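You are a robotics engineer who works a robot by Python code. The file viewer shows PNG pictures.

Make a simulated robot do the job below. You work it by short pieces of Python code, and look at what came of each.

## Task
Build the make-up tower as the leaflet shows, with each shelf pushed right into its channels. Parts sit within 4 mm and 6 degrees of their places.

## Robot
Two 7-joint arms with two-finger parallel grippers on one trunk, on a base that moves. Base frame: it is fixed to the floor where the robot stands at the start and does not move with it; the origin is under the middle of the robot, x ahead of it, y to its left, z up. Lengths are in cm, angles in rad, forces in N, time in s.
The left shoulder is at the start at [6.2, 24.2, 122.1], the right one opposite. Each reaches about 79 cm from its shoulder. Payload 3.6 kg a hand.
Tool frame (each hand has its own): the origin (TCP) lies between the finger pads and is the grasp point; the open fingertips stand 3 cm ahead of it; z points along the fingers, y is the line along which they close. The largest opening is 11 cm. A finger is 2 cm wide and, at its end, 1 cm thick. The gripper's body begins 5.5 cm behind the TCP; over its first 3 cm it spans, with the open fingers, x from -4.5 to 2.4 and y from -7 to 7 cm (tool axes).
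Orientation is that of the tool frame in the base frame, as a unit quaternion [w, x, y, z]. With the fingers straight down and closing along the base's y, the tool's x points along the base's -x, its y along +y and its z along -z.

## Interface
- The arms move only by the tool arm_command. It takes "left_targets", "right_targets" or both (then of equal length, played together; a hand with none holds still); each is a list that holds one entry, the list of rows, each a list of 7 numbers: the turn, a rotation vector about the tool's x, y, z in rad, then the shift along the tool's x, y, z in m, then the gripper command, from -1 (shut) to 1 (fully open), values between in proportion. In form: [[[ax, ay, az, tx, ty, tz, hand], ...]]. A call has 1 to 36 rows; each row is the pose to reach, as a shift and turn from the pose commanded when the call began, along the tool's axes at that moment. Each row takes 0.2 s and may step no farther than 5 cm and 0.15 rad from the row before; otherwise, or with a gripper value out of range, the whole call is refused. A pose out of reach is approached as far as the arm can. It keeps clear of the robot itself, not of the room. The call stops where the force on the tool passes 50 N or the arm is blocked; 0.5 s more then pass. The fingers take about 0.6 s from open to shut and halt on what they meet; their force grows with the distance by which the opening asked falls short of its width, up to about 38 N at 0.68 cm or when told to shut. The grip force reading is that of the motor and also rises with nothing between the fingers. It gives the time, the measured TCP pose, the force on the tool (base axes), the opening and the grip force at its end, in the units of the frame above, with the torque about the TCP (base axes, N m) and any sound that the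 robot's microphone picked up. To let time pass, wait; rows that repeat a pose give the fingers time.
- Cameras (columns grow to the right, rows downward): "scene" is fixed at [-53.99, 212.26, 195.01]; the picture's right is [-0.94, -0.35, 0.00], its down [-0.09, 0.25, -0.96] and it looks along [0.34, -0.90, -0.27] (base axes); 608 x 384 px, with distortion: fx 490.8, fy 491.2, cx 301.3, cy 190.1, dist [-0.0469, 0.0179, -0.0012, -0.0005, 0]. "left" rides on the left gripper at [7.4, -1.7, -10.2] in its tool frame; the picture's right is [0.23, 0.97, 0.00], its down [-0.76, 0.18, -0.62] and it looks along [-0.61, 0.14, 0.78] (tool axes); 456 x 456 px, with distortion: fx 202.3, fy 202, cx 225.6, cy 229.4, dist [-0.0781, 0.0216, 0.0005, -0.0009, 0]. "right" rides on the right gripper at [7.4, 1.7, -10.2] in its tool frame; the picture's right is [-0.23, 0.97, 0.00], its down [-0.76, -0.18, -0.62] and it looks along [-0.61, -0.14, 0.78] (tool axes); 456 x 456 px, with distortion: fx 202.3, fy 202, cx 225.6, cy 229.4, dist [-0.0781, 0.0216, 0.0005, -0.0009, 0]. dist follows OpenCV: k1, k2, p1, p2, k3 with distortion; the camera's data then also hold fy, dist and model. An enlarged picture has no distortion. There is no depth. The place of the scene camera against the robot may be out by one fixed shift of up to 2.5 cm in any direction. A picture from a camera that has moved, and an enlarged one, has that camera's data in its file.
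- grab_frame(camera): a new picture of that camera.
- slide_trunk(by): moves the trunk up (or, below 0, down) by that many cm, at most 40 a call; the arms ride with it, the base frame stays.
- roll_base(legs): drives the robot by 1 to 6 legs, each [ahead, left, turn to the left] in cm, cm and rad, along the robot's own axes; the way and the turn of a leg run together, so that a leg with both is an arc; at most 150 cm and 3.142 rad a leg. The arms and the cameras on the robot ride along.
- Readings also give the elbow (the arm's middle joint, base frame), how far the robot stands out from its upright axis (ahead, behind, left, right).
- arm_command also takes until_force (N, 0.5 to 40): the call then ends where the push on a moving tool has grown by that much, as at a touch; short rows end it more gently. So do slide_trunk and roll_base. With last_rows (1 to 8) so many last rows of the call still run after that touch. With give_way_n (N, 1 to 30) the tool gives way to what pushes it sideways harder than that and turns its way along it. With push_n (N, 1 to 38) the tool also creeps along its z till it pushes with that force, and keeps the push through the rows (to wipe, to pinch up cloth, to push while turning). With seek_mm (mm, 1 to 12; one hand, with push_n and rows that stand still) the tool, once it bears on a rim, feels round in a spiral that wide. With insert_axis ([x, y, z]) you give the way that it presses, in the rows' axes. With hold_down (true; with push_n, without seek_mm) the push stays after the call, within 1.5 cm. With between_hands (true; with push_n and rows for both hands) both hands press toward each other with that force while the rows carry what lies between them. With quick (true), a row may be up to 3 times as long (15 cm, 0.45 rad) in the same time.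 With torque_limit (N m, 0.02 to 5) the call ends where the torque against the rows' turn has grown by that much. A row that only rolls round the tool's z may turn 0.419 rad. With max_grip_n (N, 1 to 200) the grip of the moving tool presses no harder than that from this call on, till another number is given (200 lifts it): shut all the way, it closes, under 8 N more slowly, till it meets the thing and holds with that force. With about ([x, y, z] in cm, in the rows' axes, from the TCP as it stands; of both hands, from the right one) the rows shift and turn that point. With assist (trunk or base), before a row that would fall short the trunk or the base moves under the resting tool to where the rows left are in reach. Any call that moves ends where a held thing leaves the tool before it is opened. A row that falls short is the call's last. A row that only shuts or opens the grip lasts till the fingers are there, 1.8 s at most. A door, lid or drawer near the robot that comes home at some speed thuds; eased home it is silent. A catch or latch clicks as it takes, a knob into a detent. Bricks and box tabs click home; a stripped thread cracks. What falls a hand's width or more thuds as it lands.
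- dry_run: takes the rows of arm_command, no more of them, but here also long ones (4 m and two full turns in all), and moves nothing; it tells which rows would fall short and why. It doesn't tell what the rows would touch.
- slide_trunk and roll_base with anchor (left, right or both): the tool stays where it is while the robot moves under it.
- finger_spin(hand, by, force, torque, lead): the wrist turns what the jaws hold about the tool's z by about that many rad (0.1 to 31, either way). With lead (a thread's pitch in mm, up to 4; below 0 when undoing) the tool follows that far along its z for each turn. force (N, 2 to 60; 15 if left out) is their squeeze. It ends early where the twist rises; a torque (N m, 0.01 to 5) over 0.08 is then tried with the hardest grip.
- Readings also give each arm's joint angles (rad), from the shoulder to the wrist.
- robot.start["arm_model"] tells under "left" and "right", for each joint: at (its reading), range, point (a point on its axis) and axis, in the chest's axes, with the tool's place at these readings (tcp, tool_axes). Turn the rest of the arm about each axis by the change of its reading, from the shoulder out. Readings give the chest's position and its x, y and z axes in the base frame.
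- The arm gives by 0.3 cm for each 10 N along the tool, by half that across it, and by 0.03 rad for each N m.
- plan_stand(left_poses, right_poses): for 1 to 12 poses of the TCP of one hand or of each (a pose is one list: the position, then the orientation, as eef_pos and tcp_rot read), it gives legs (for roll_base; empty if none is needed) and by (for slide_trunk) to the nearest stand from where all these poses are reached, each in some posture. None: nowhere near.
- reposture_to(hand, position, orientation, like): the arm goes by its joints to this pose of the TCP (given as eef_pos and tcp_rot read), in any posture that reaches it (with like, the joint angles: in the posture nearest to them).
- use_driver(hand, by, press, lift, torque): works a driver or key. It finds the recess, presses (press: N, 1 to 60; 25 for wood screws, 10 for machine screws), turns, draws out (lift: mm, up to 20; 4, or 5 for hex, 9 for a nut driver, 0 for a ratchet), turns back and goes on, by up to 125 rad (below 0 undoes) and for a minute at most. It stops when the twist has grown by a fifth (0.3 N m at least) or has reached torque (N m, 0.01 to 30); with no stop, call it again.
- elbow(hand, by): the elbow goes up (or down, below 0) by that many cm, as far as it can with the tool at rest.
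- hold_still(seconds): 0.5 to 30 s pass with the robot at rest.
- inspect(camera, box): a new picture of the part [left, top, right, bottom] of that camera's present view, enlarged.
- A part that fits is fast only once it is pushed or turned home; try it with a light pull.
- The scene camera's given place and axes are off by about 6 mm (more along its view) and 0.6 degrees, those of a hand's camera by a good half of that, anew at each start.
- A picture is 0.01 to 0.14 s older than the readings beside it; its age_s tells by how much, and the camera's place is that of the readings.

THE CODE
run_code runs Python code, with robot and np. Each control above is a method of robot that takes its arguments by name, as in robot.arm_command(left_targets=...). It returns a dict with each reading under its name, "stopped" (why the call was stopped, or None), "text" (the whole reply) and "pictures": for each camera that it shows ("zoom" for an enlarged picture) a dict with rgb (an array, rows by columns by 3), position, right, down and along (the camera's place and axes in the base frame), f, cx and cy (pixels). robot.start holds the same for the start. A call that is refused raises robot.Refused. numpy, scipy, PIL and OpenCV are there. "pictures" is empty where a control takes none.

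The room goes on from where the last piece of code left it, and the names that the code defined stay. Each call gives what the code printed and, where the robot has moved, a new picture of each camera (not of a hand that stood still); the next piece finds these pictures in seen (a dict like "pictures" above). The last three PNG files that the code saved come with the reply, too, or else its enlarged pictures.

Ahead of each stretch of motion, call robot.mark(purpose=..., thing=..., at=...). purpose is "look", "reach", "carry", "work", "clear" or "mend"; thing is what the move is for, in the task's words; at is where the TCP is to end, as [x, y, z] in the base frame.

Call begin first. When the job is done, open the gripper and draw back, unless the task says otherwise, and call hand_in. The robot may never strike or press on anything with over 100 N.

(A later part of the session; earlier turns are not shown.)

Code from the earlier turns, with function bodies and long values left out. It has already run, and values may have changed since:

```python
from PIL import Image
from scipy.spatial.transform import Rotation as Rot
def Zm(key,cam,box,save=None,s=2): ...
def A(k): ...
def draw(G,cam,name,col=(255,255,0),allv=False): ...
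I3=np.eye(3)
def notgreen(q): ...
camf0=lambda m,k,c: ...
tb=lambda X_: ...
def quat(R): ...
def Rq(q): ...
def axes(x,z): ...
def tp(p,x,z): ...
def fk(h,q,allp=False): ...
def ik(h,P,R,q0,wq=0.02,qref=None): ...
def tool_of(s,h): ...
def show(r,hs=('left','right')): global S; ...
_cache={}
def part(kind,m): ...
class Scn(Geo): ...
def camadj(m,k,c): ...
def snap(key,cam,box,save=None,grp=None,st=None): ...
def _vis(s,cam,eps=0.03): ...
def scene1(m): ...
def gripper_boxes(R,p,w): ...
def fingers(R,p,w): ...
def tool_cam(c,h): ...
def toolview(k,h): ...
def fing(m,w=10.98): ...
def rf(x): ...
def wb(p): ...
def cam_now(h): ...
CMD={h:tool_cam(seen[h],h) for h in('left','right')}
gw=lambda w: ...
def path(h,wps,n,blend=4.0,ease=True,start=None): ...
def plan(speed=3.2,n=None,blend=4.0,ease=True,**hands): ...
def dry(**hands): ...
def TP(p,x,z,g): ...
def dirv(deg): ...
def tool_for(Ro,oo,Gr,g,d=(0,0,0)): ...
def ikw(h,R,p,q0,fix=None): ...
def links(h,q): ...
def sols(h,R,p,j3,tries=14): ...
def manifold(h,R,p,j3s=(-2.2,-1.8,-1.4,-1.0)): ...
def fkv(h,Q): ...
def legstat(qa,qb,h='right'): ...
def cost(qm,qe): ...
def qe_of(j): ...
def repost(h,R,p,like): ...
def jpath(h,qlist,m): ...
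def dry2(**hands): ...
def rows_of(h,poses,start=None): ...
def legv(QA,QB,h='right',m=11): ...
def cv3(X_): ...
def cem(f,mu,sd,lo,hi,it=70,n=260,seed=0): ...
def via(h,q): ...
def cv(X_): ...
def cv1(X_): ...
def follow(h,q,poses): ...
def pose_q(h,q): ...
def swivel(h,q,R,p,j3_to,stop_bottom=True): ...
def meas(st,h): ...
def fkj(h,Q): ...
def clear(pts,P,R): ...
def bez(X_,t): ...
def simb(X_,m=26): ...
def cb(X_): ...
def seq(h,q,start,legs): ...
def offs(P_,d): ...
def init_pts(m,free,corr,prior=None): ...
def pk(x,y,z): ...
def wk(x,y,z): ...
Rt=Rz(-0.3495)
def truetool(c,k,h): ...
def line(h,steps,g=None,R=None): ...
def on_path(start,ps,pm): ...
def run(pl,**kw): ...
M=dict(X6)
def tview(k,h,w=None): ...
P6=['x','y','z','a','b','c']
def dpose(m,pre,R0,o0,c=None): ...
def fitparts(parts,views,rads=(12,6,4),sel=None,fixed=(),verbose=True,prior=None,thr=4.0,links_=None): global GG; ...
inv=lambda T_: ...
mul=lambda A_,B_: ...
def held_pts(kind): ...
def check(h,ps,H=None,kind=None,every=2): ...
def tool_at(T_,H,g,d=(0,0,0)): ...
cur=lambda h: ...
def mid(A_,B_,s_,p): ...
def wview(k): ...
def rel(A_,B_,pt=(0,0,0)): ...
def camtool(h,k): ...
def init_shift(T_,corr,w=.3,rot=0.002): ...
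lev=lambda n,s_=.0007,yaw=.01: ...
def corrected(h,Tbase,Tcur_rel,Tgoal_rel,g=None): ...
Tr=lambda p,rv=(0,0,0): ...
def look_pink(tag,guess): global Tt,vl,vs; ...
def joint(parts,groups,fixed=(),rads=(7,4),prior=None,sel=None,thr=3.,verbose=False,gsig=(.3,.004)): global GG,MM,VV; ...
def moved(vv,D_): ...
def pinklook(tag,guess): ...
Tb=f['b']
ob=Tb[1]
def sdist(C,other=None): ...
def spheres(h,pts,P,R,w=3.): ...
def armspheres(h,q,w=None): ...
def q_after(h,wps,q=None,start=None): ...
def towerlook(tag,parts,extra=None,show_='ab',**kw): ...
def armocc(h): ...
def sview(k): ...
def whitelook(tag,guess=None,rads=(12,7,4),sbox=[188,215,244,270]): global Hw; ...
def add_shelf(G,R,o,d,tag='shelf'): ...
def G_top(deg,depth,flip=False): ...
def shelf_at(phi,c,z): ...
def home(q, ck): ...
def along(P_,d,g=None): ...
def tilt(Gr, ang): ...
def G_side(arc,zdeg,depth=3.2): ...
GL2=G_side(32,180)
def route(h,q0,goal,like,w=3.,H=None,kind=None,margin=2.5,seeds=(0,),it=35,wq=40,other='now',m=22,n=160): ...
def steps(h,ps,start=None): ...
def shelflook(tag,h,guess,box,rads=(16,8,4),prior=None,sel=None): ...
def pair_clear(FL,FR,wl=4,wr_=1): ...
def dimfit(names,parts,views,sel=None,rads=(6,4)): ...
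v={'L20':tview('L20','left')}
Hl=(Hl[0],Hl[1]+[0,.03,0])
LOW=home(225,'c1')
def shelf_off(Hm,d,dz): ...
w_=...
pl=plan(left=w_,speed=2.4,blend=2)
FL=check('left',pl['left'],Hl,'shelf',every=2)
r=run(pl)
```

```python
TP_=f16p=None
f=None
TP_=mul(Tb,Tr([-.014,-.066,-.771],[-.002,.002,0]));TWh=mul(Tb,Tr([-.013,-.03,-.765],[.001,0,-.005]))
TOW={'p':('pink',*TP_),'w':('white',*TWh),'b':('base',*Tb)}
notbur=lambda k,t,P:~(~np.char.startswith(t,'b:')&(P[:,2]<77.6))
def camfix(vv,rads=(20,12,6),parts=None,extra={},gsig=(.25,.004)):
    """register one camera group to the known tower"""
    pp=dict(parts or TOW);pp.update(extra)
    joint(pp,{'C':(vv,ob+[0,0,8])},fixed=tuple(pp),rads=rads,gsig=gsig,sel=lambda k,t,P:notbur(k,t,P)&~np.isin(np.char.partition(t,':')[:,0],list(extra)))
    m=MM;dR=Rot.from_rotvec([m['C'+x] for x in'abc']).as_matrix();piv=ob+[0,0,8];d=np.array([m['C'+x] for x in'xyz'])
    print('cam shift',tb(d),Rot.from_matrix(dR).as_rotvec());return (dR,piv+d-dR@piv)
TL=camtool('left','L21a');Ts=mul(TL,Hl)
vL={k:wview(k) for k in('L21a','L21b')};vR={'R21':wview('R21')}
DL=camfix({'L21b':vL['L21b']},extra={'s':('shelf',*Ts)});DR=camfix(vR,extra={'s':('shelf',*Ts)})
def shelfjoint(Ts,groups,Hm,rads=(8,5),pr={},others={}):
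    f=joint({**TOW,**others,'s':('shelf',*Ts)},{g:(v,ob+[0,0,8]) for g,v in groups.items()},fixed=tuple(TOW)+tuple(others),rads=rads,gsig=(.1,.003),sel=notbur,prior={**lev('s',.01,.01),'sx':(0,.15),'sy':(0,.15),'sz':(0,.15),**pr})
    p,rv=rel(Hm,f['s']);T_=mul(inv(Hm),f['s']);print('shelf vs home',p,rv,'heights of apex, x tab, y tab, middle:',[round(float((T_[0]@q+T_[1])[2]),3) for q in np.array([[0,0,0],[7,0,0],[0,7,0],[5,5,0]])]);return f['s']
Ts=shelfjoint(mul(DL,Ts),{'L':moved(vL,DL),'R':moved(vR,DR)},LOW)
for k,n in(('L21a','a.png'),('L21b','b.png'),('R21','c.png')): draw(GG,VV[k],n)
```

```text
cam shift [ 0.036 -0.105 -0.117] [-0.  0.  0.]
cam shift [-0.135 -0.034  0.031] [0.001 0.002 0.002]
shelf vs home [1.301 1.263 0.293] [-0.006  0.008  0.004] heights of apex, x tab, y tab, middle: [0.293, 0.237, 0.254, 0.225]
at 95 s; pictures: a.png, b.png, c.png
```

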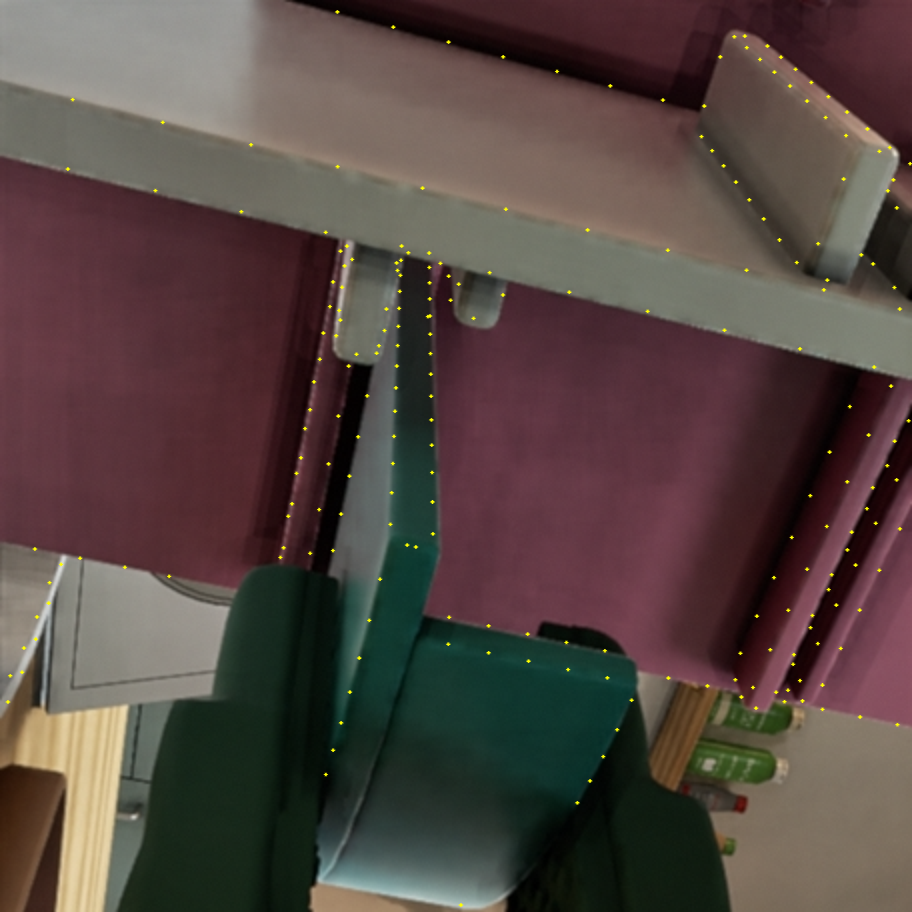

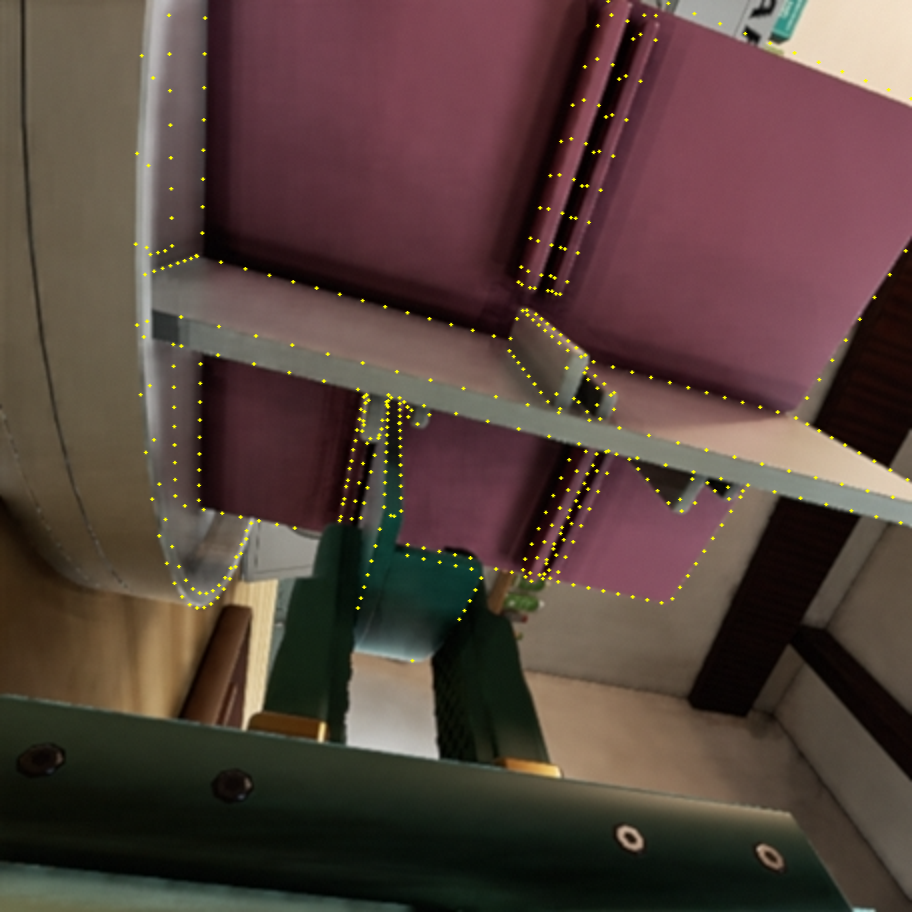

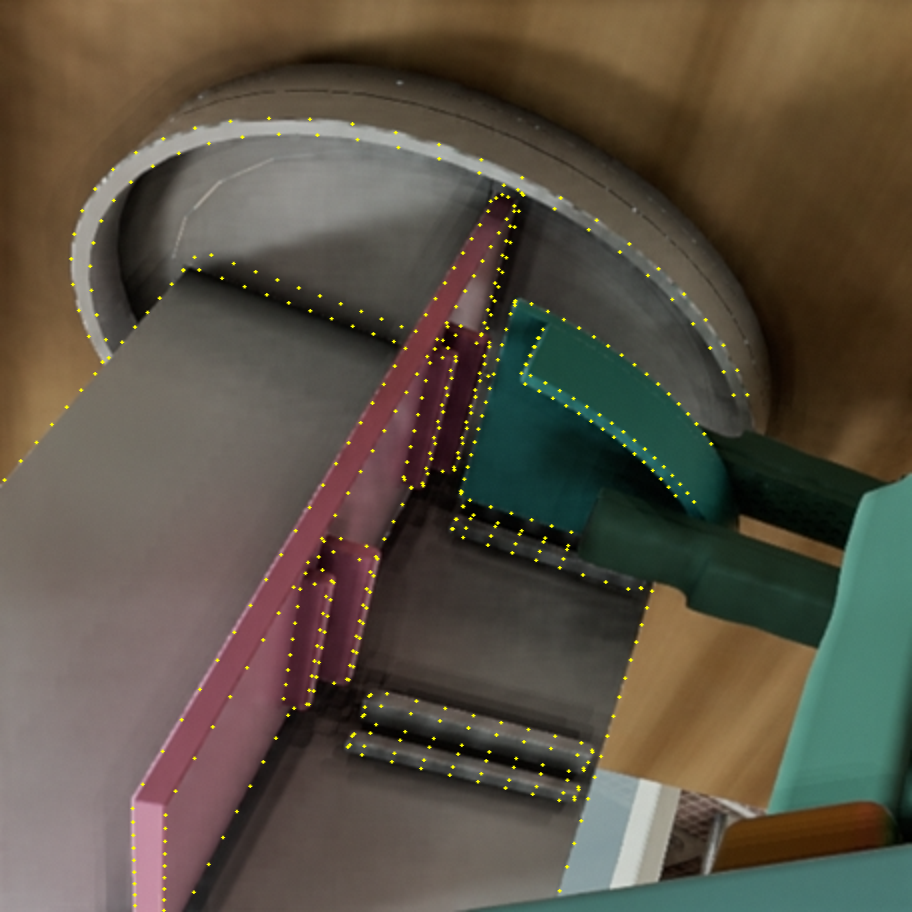

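```python
now=mul(inv(LOW),Ts)
g1=corrected('left',LOW,now,Tr([1.1,1.1,.09],[-.002,.003,.002]));g2=corrected('left',LOW,now,Tr([.55,.52,.07],[-.002,.003,.002]))
r=run(plan(left=[g1,g2],n=6,blend=.1,ease=False),until_force=2)
def look_low(tag,guess,occ_ok=True):
    snap(f'L{tag}a','left',[170,110,290,240]);snap(f'L{tag}b','left',[90,40,400,300]);snap(f'R{tag}','right',[40,140,190,290])
    vL={k:wview(k) for k in(f'L{tag}a',f'L{tag}b')};vR={f'R{tag}':wview(f'R{tag}')}
    TL=camtool('left',f'L{tag}a');Ts=mul(TL,Hl)
    vL=moved(vL,mul(mul(LOW,guess),inv(Ts)));Ts=mul(LOW,guess)
    DL=camfix({f'L{tag}b':vL[f'L{tag}b']},extra={'s':('shelf',*Ts)},rads=(10,6))
    Ts=shelfjoint(mul(DL,Ts),{'L':moved(vL,DL),'R':moved(vR,DR)},LOW)
    Image.fromarray(VV[f'L{tag}a']['rgb']).save('a.png');draw(GG,VV[f'R{tag}'],'b.png');return Ts
TL=camtool('left','L21a');Hl=mul(inv(mul(DL,TL)),Ts)
Ts=look_low(22,Tr([.55,.52,.07],[-.002,.003,.002]));Zm('tmp','left',[195,130,255,190],'c.png');
```

```text
left cmd [51.5   29.816 83.615] meas-cmd [-0.119  0.149  0.147] [-0.002 -0.003  0.001]
t 96.7 stopped: None
left uvz [51.357 29.957 83.74 ] F [-0.342 -0.231  0.3  ] T [-0.017  0.047 -0.03 ] w 2.12 g 37.8 q [1.126, 0.148, -1.801, 1.765, -0.173, -1.806, 0.717] elb [28. 58. 90.]
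  > left joints allow a turn about the tool's z of: [4.712, -3.142]
cam shift [-0.09   0.036  0.025] [-0.002  0.     0.002]
shelf vs home [0.597 0.528 0.145] [0.002 0.008 0.002] heights of apex, x tab, y tab, middle: [0.145, 0.088, 0.16, 0.115]
at 97 s; pictures: scene, left, a.png, b.png, c.png
```

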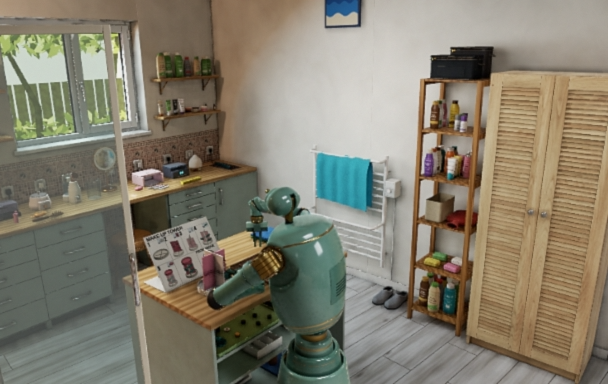

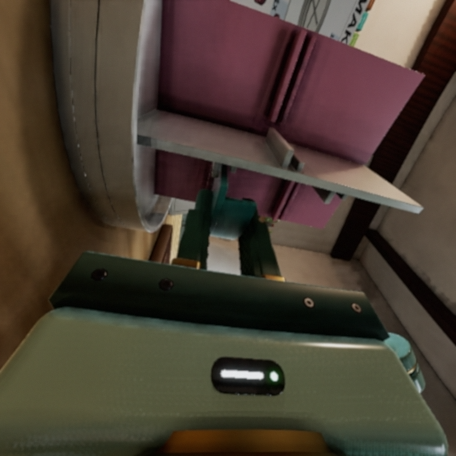

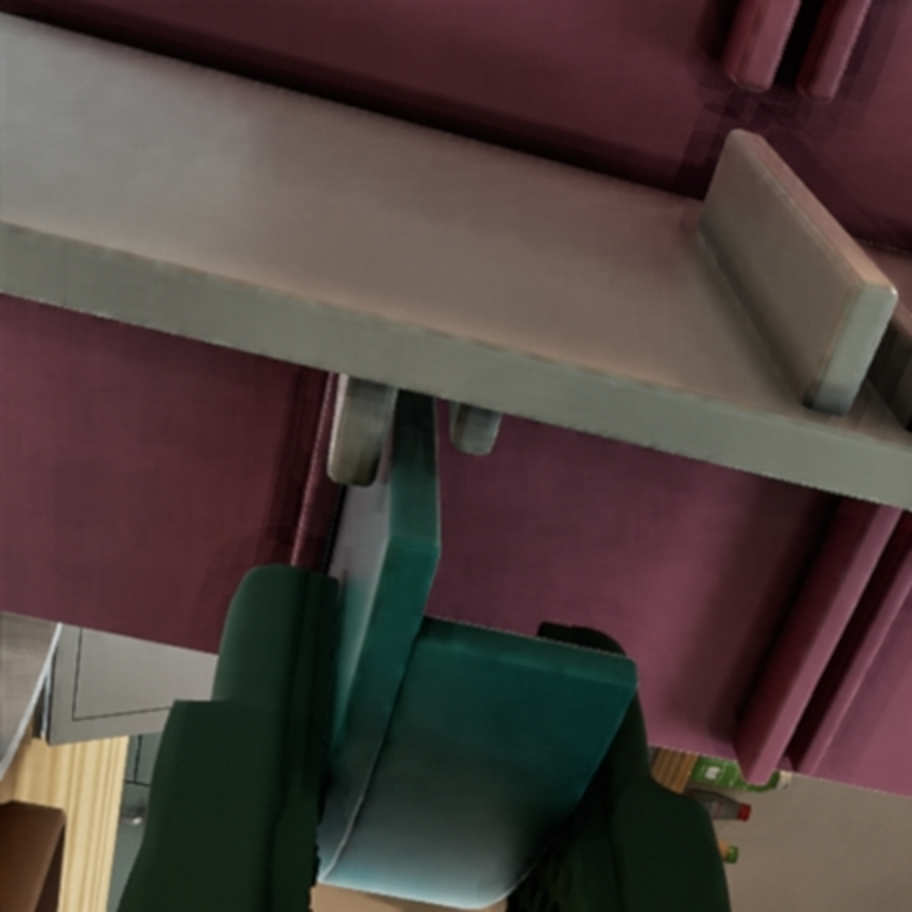

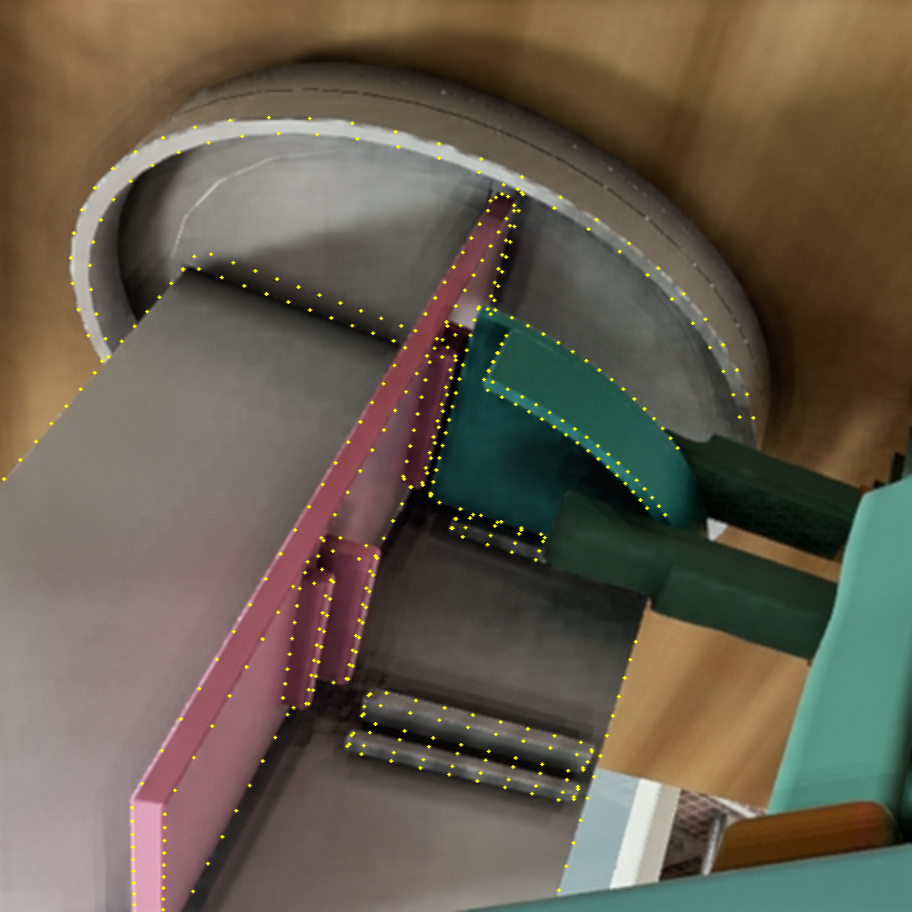

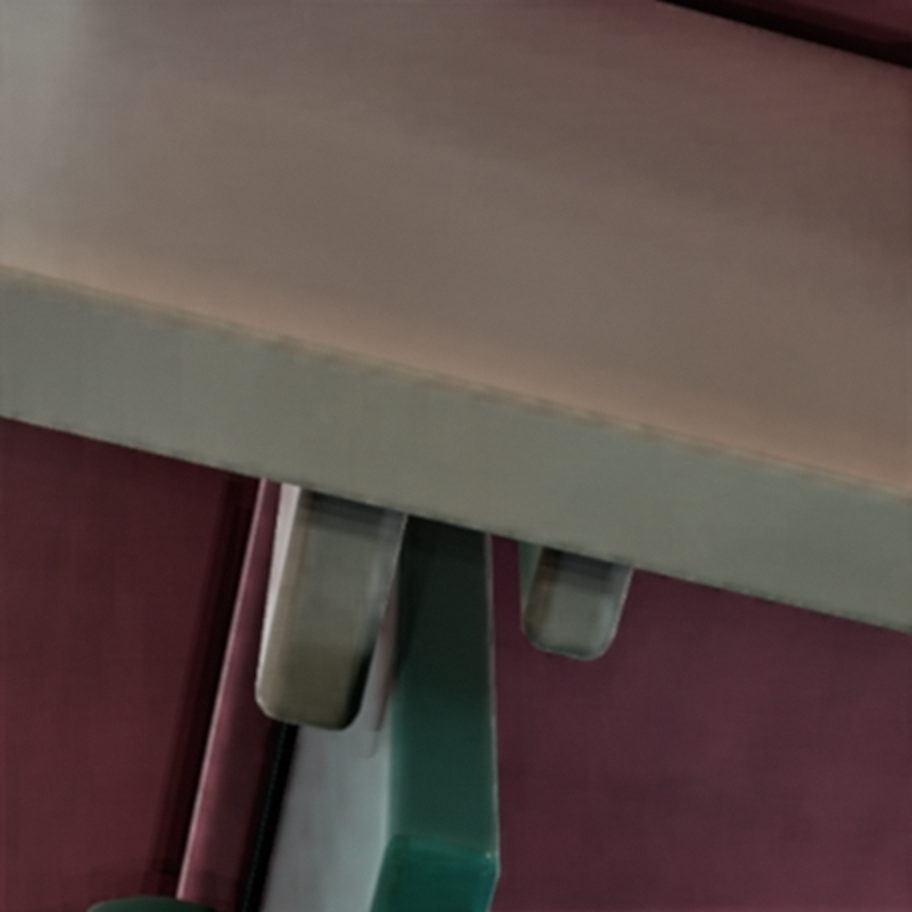

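```python
now=mul(inv(LOW),Ts);c0=CMD['left']
g1=corrected('left',LOW,now,Tr([.5,.44,.06],[-.001,.003,.001]));g2=corrected('left',LOW,now,Tr([-.17,-.23,.06],[-.001,.003,.001]))
robot.mark(purpose='work',thing='first shelf',at=[float(x) for x in g2[1]])
r=run({'left':[g1]+path('left',[g2],9,ease=False,start=g1[:2])[0]},until_force=2)
d_=LOW[0].T@(CMD['left'][1]-c0[1]);print(d_)
Ts=look_low(23,Tr(np.maximum(now[1]+d_,[-.05,-.1,0])));Zm('tmp','right',[85,175,145,235],'c.png');
```

```text
left cmd [51.924 30.241 83.55 ] meas-cmd [-0.166  0.166  0.156] [-0.001 -0.01   0.002]
t 98.4 stopped: stopped in row 6 (left hand): the force on the tool changed by as much as was asked; the commanded pose now lies on the row's line, as far along as the tool got
left uvz [51.726 30.432 83.67 ] F [-1.077  1.204  2.9  ] T [ 0.089 -0.01  -0.02 ] w 2.12 g 38.1 q [1.133, 0.157, -1.801, 1.759, -0.178, -1.792, 0.717] elb [28. 59. 90.]
  > left joints allow a turn about the tool's z of: [4.712, -3.142]
  > stopped in row 6 (left hand): the force on the tool changed by as much as was asked; the commanded pose now lies on the row's line, as far along as the tool got
[-0.424 -0.424 -0.065]
cam shift [-0.111  0.047 -0.045] [ 0.001 -0.     0.005]
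shelf vs home [0.267 0.073 0.073] [-0.005  0.005  0.002] heights of apex, x tab, y tab, middle: [0.073, 0.041, 0.036, 0.024]
at 98 s; pictures: scene, left, a.png, b.png, c.png
```

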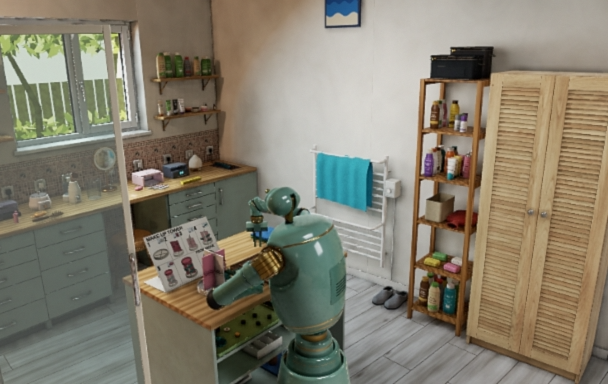

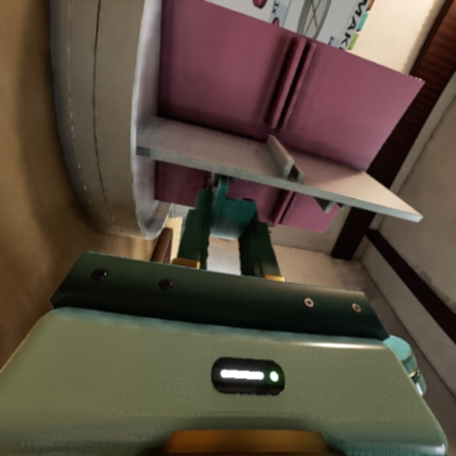

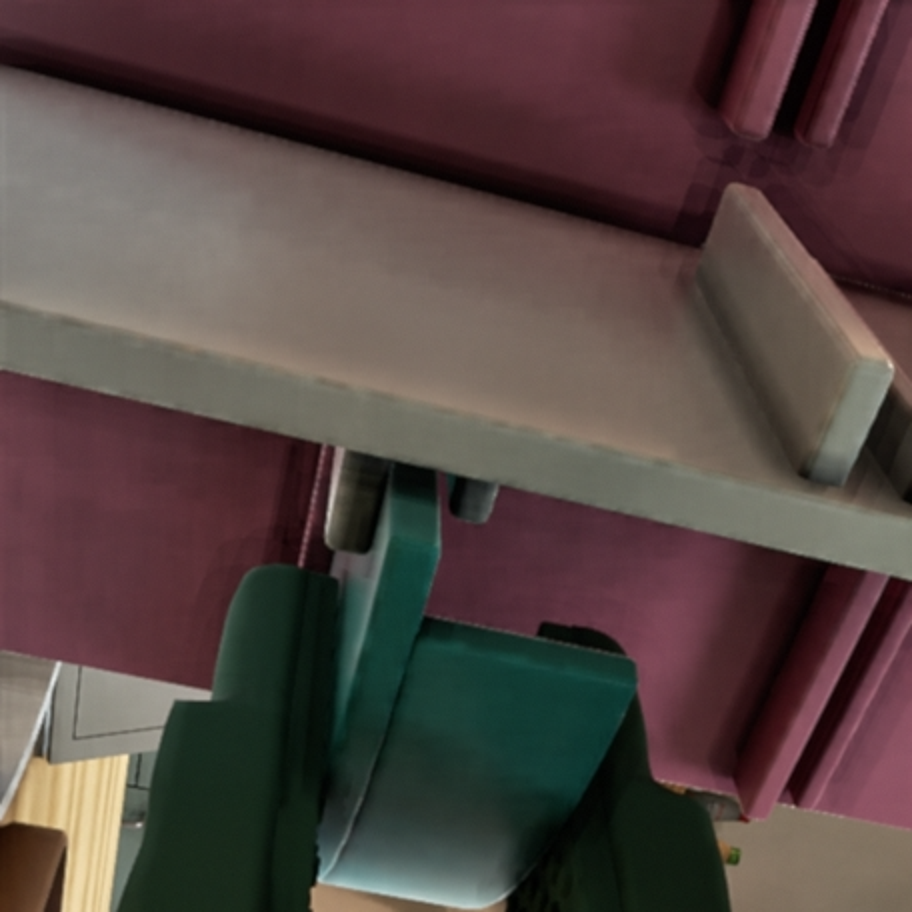

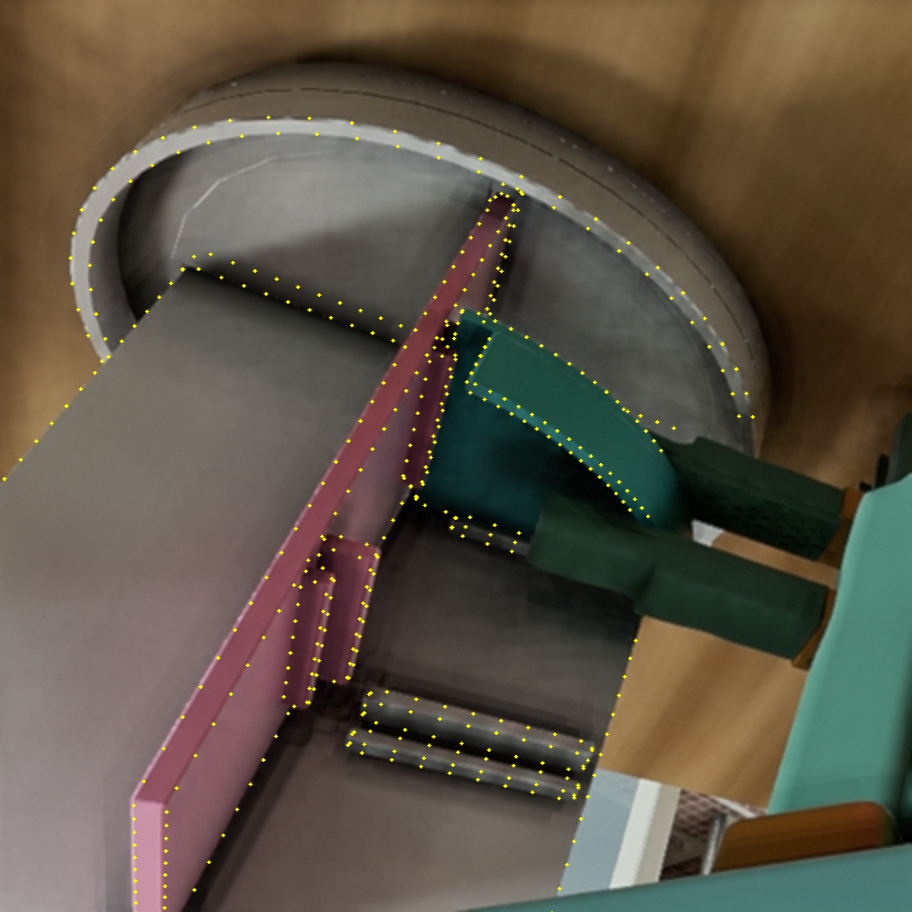

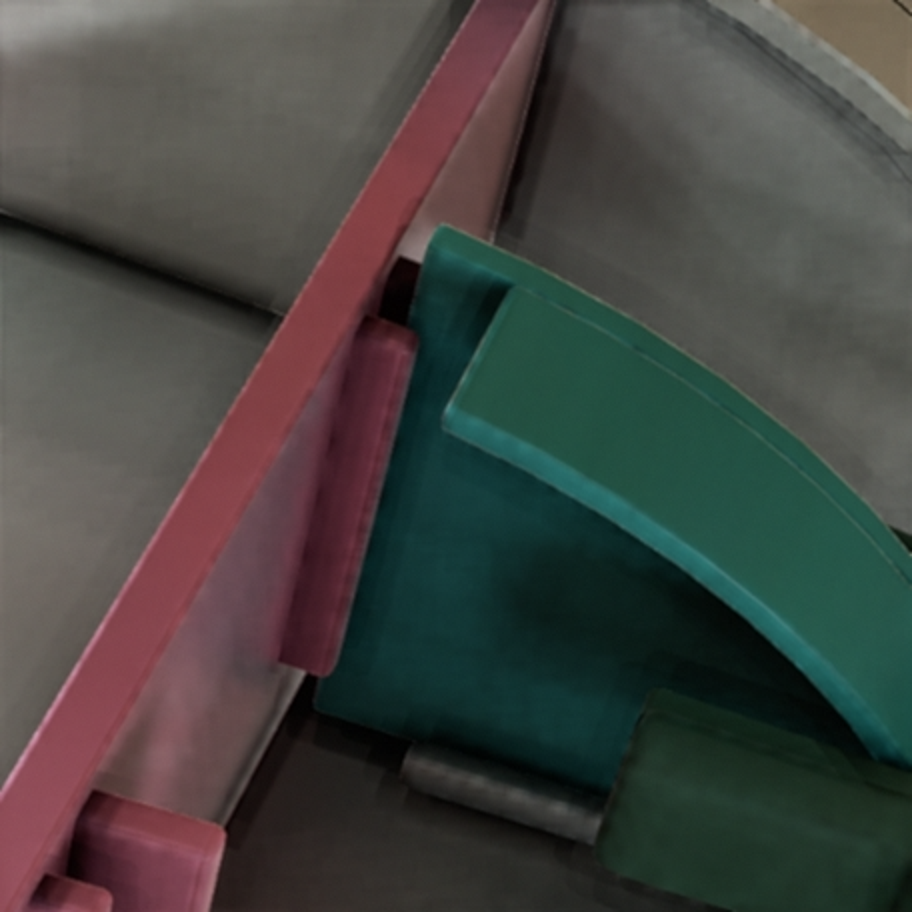

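```python
now=mul(inv(LOW),Ts);c0=CMD['left']
r=run({'left':line('left',[(.42*s_,.22*s_,.055) for s_ in np.linspace(.15,1,7)])},until_force=4)
d_=LOW[0].T@(CMD['left'][1]-c0[1]);print(d_)
def look_low(tag,guess):
    global TOW
    snap(f'L{tag}a','left',[170,110,290,240]);snap(f'L{tag}b','left',[90,40,400,300]);snap(f'R{tag}','right',[40,140,190,290])
    vL={k:wview(k) for k in(f'L{tag}a',f'L{tag}b')};vR={f'R{tag}':wview(f'R{tag}')}
    TL=camtool('left',f'L{tag}a');Ts=mul(TL,Hl)
    vL=moved(vL,mul(mul(LOW,guess),inv(Ts)));Ts=mul(LOW,guess)
    DL=camfix({f'L{tag}b':vL[f'L{tag}b']},extra={'s':('shelf',*Ts)},rads=(10,6))
    f=joint({**TOW,'s':('shelf',*mul(DL,Ts))},{'L':(moved(vL,DL),ob),'R':(moved(vR,DR),ob)},rads=(7,4),gsig=(.1,.003),sel=notbur,prior={**lev('s',.01,.01),**lev('b'),**lev('p',.003),**lev('w',.003),**{n+'z':(0,.01) for n in'pwb'},**{'R'+k:(0,.005 if k in'xyz' else .0003) for k in P6}})
    for n in'pwb': print(n,*rel(Tb,f[n]))
    print('shelf vs home',*rel(LOW,f['s']))
    for nm,q in(('apex',[0,0,0]),('xtab',[7,0,0]),('ytab',[0,7,0])):
        w_=f['s'][0]@q+f['s'][1];print(nm,'gap to pink',round(-mul(inv(f['p']),(I3,w_))[1][1]-M['t']/2,3),'to white',round(mul(inv(f['w']),(I3,w_))[1][0]-M['t']/2,3))
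    Image.fromarray(VV[f'L{tag}a']['rgb']).save('a.png');draw(GG,VV[f'R{tag}'],'b.png');return f
f=look_low(24,Tr(np.maximum(now[1]+d_,[-.05,-.1,0])));Zm('tmp','right',[85,175,145,235],'c.png');
```

```text
left cmd [52.344 30.461 83.605] meas-cmd [-0.173  0.044  0.139] [-0.001 -0.008  0.004]
t 100.2 stopped: None
left uvz [52.142 30.488 83.72 ] F [-0.76   0.042  0.5  ] T [-0.014  0.038 -0.01 ] w 2.12 g 38.0 q [1.138, 0.157, -1.798, 1.752, -0.175, -1.782, 0.716] elb [28. 58. 90.]
  > left joints allow a turn about the tool's z of: [4.712, -3.142]
[-0.42  -0.219  0.055]
cam shift [-0.037 -0.073 -0.071] [ 0.002 -0.003  0.005]
p [ 0.057 -0.003 -0.765] [-0.003  0.002 -0.005]
w [-0.01  -0.022 -0.772] [ 0.     0.    -0.007]
b [-0.013  0.011 -0.001] [-0.001  0.    -0.006]
shelf vs home [-0.08  -0.011  0.101] [-0.001  0.01   0.004]
apex gap to pink 0.038 to white 0.1
xtab gap to pink 7.037 to white 0.172
ytab gap to pink -0.023 to white 7.1
at 100 s; pictures: scene, left, a.png, b.png, c.png
```

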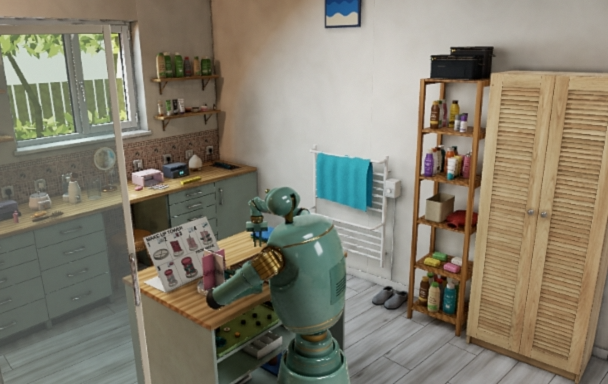

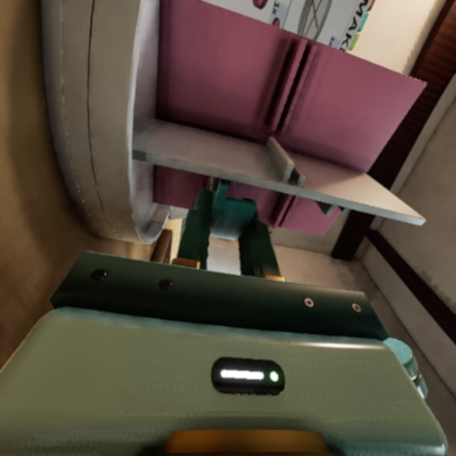

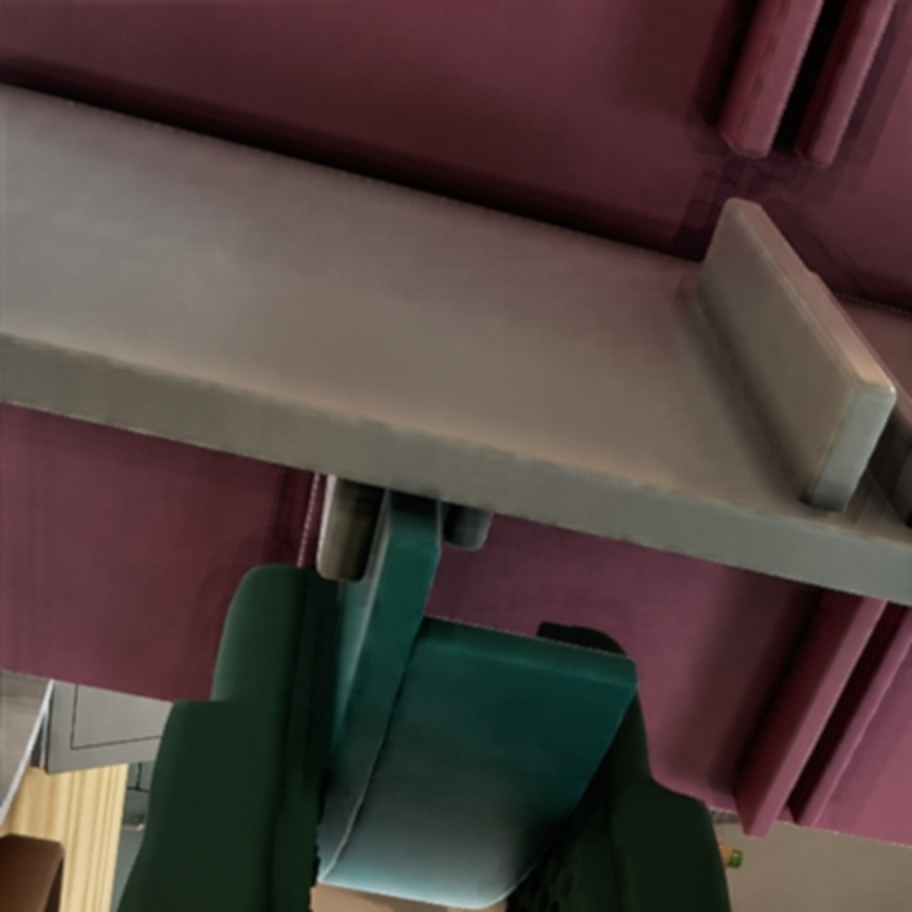

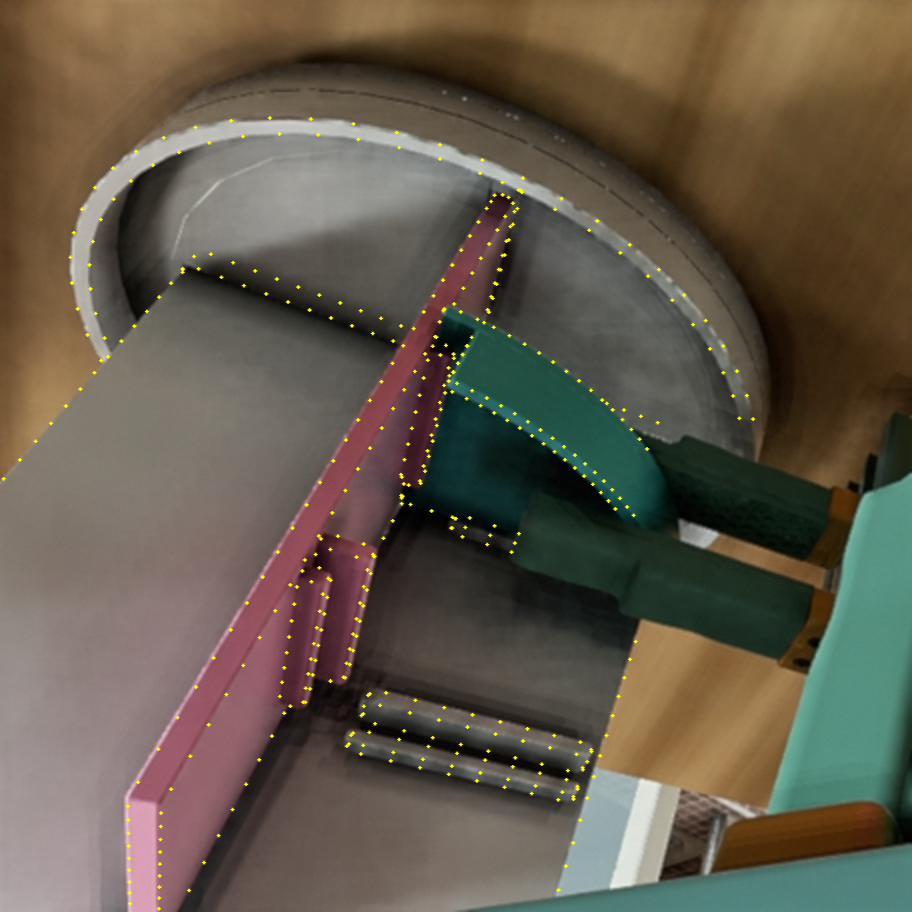

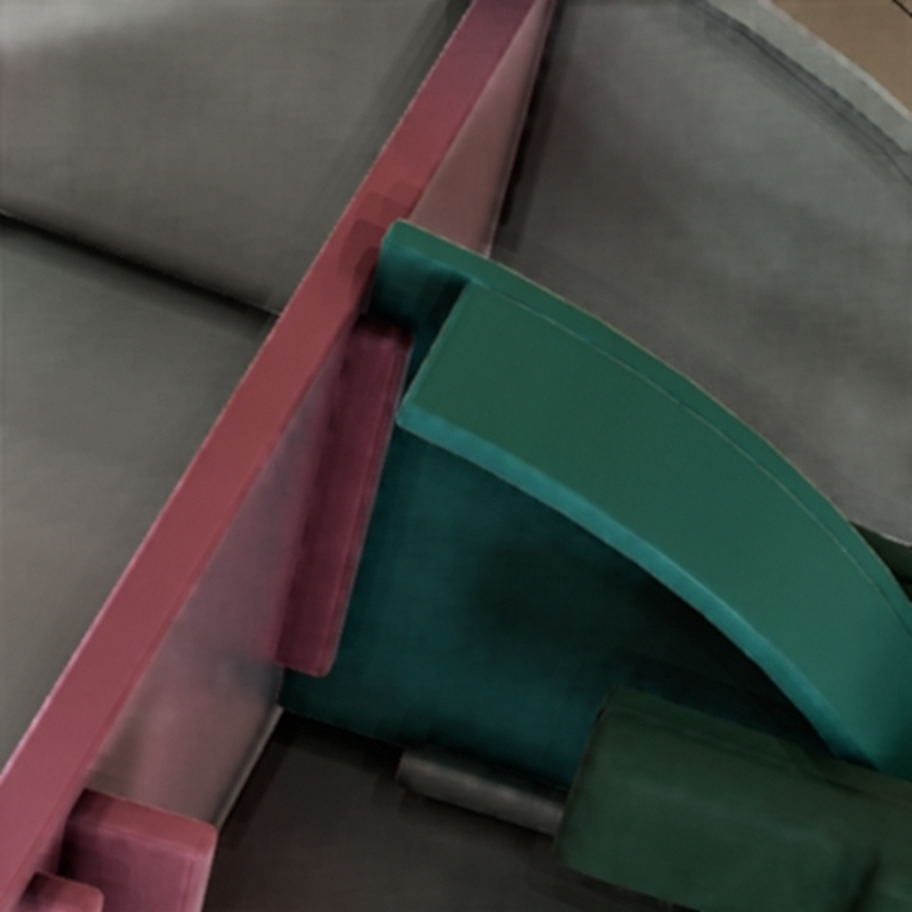

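```python
r=run({'left':line('left',[(0,.06,-.02),(0,.12,-.03),(0,.15,-.03)])},until_force=4)
robot.mark(purpose='clear',thing='first shelf',at=[float(x) for x in CMD['left'][1]])
r=run({'left':line('left',[(0,0,0)],g=gw(3.3))})
f=look_low(25,Tr([-.08,-.1,0]));Zm('tmp','right',[85,175,145,235],'c.png');
```

```text
left cmd [52.344 30.611 83.575] meas-cmd [-0.228  0.111  0.15 ] [-0.    -0.01   0.001]
t 101.1 stopped: None
left uvz [52.013 30.697 83.74 ] F [-0.341 -1.401  2.3  ] T [0.056 0.021 0.05 ] w 2.12 g 38.3 q [1.14, 0.162, -1.801, 1.754, -0.178, -1.778, 0.717] elb [28. 59. 90.]
  > left joints allow a turn about the tool's z of: [4.712, -3.142]
left cmd [52.344 30.611 83.575] meas-cmd [-0.166  0.082  0.044] [ 0.    -0.009  0.002]
t 101.6 stopped: None
left uvz [52.085 30.616 83.59 ] F [ 0.505 -1.093  0.2  ] T [0.009 0.003 0.   ] w 3.3 g 0.0 q [1.14, 0.162, -1.801, 1.752, -0.178, -1.777, 0.717] elb [28. 59. 90.]
  > left joints allow a turn about the tool's z of: [4.712, -3.142]
cam shift [ 0.007  0.061 -0.025] [ 0.003 -0.005  0.005]
p [ 0.024  0.009 -0.769] [-0.001 -0.    -0.003]
w [-0.037 -0.007 -0.773] [ 0.001 -0.    -0.007]
b [-0.016  0.012  0.004] [-0.     0.001 -0.005]
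shelf vs home [-0.091 -0.18   0.027] [-0.004  0.004  0.002]
apex gap to pink 0.03 to white -0.036
xtab gap to pink 7.03 to white 0.031
ytab gap to pink -0.007 to white 6.964
at 102 s; pictures: scene, left, a.png, b.png, c.png
```

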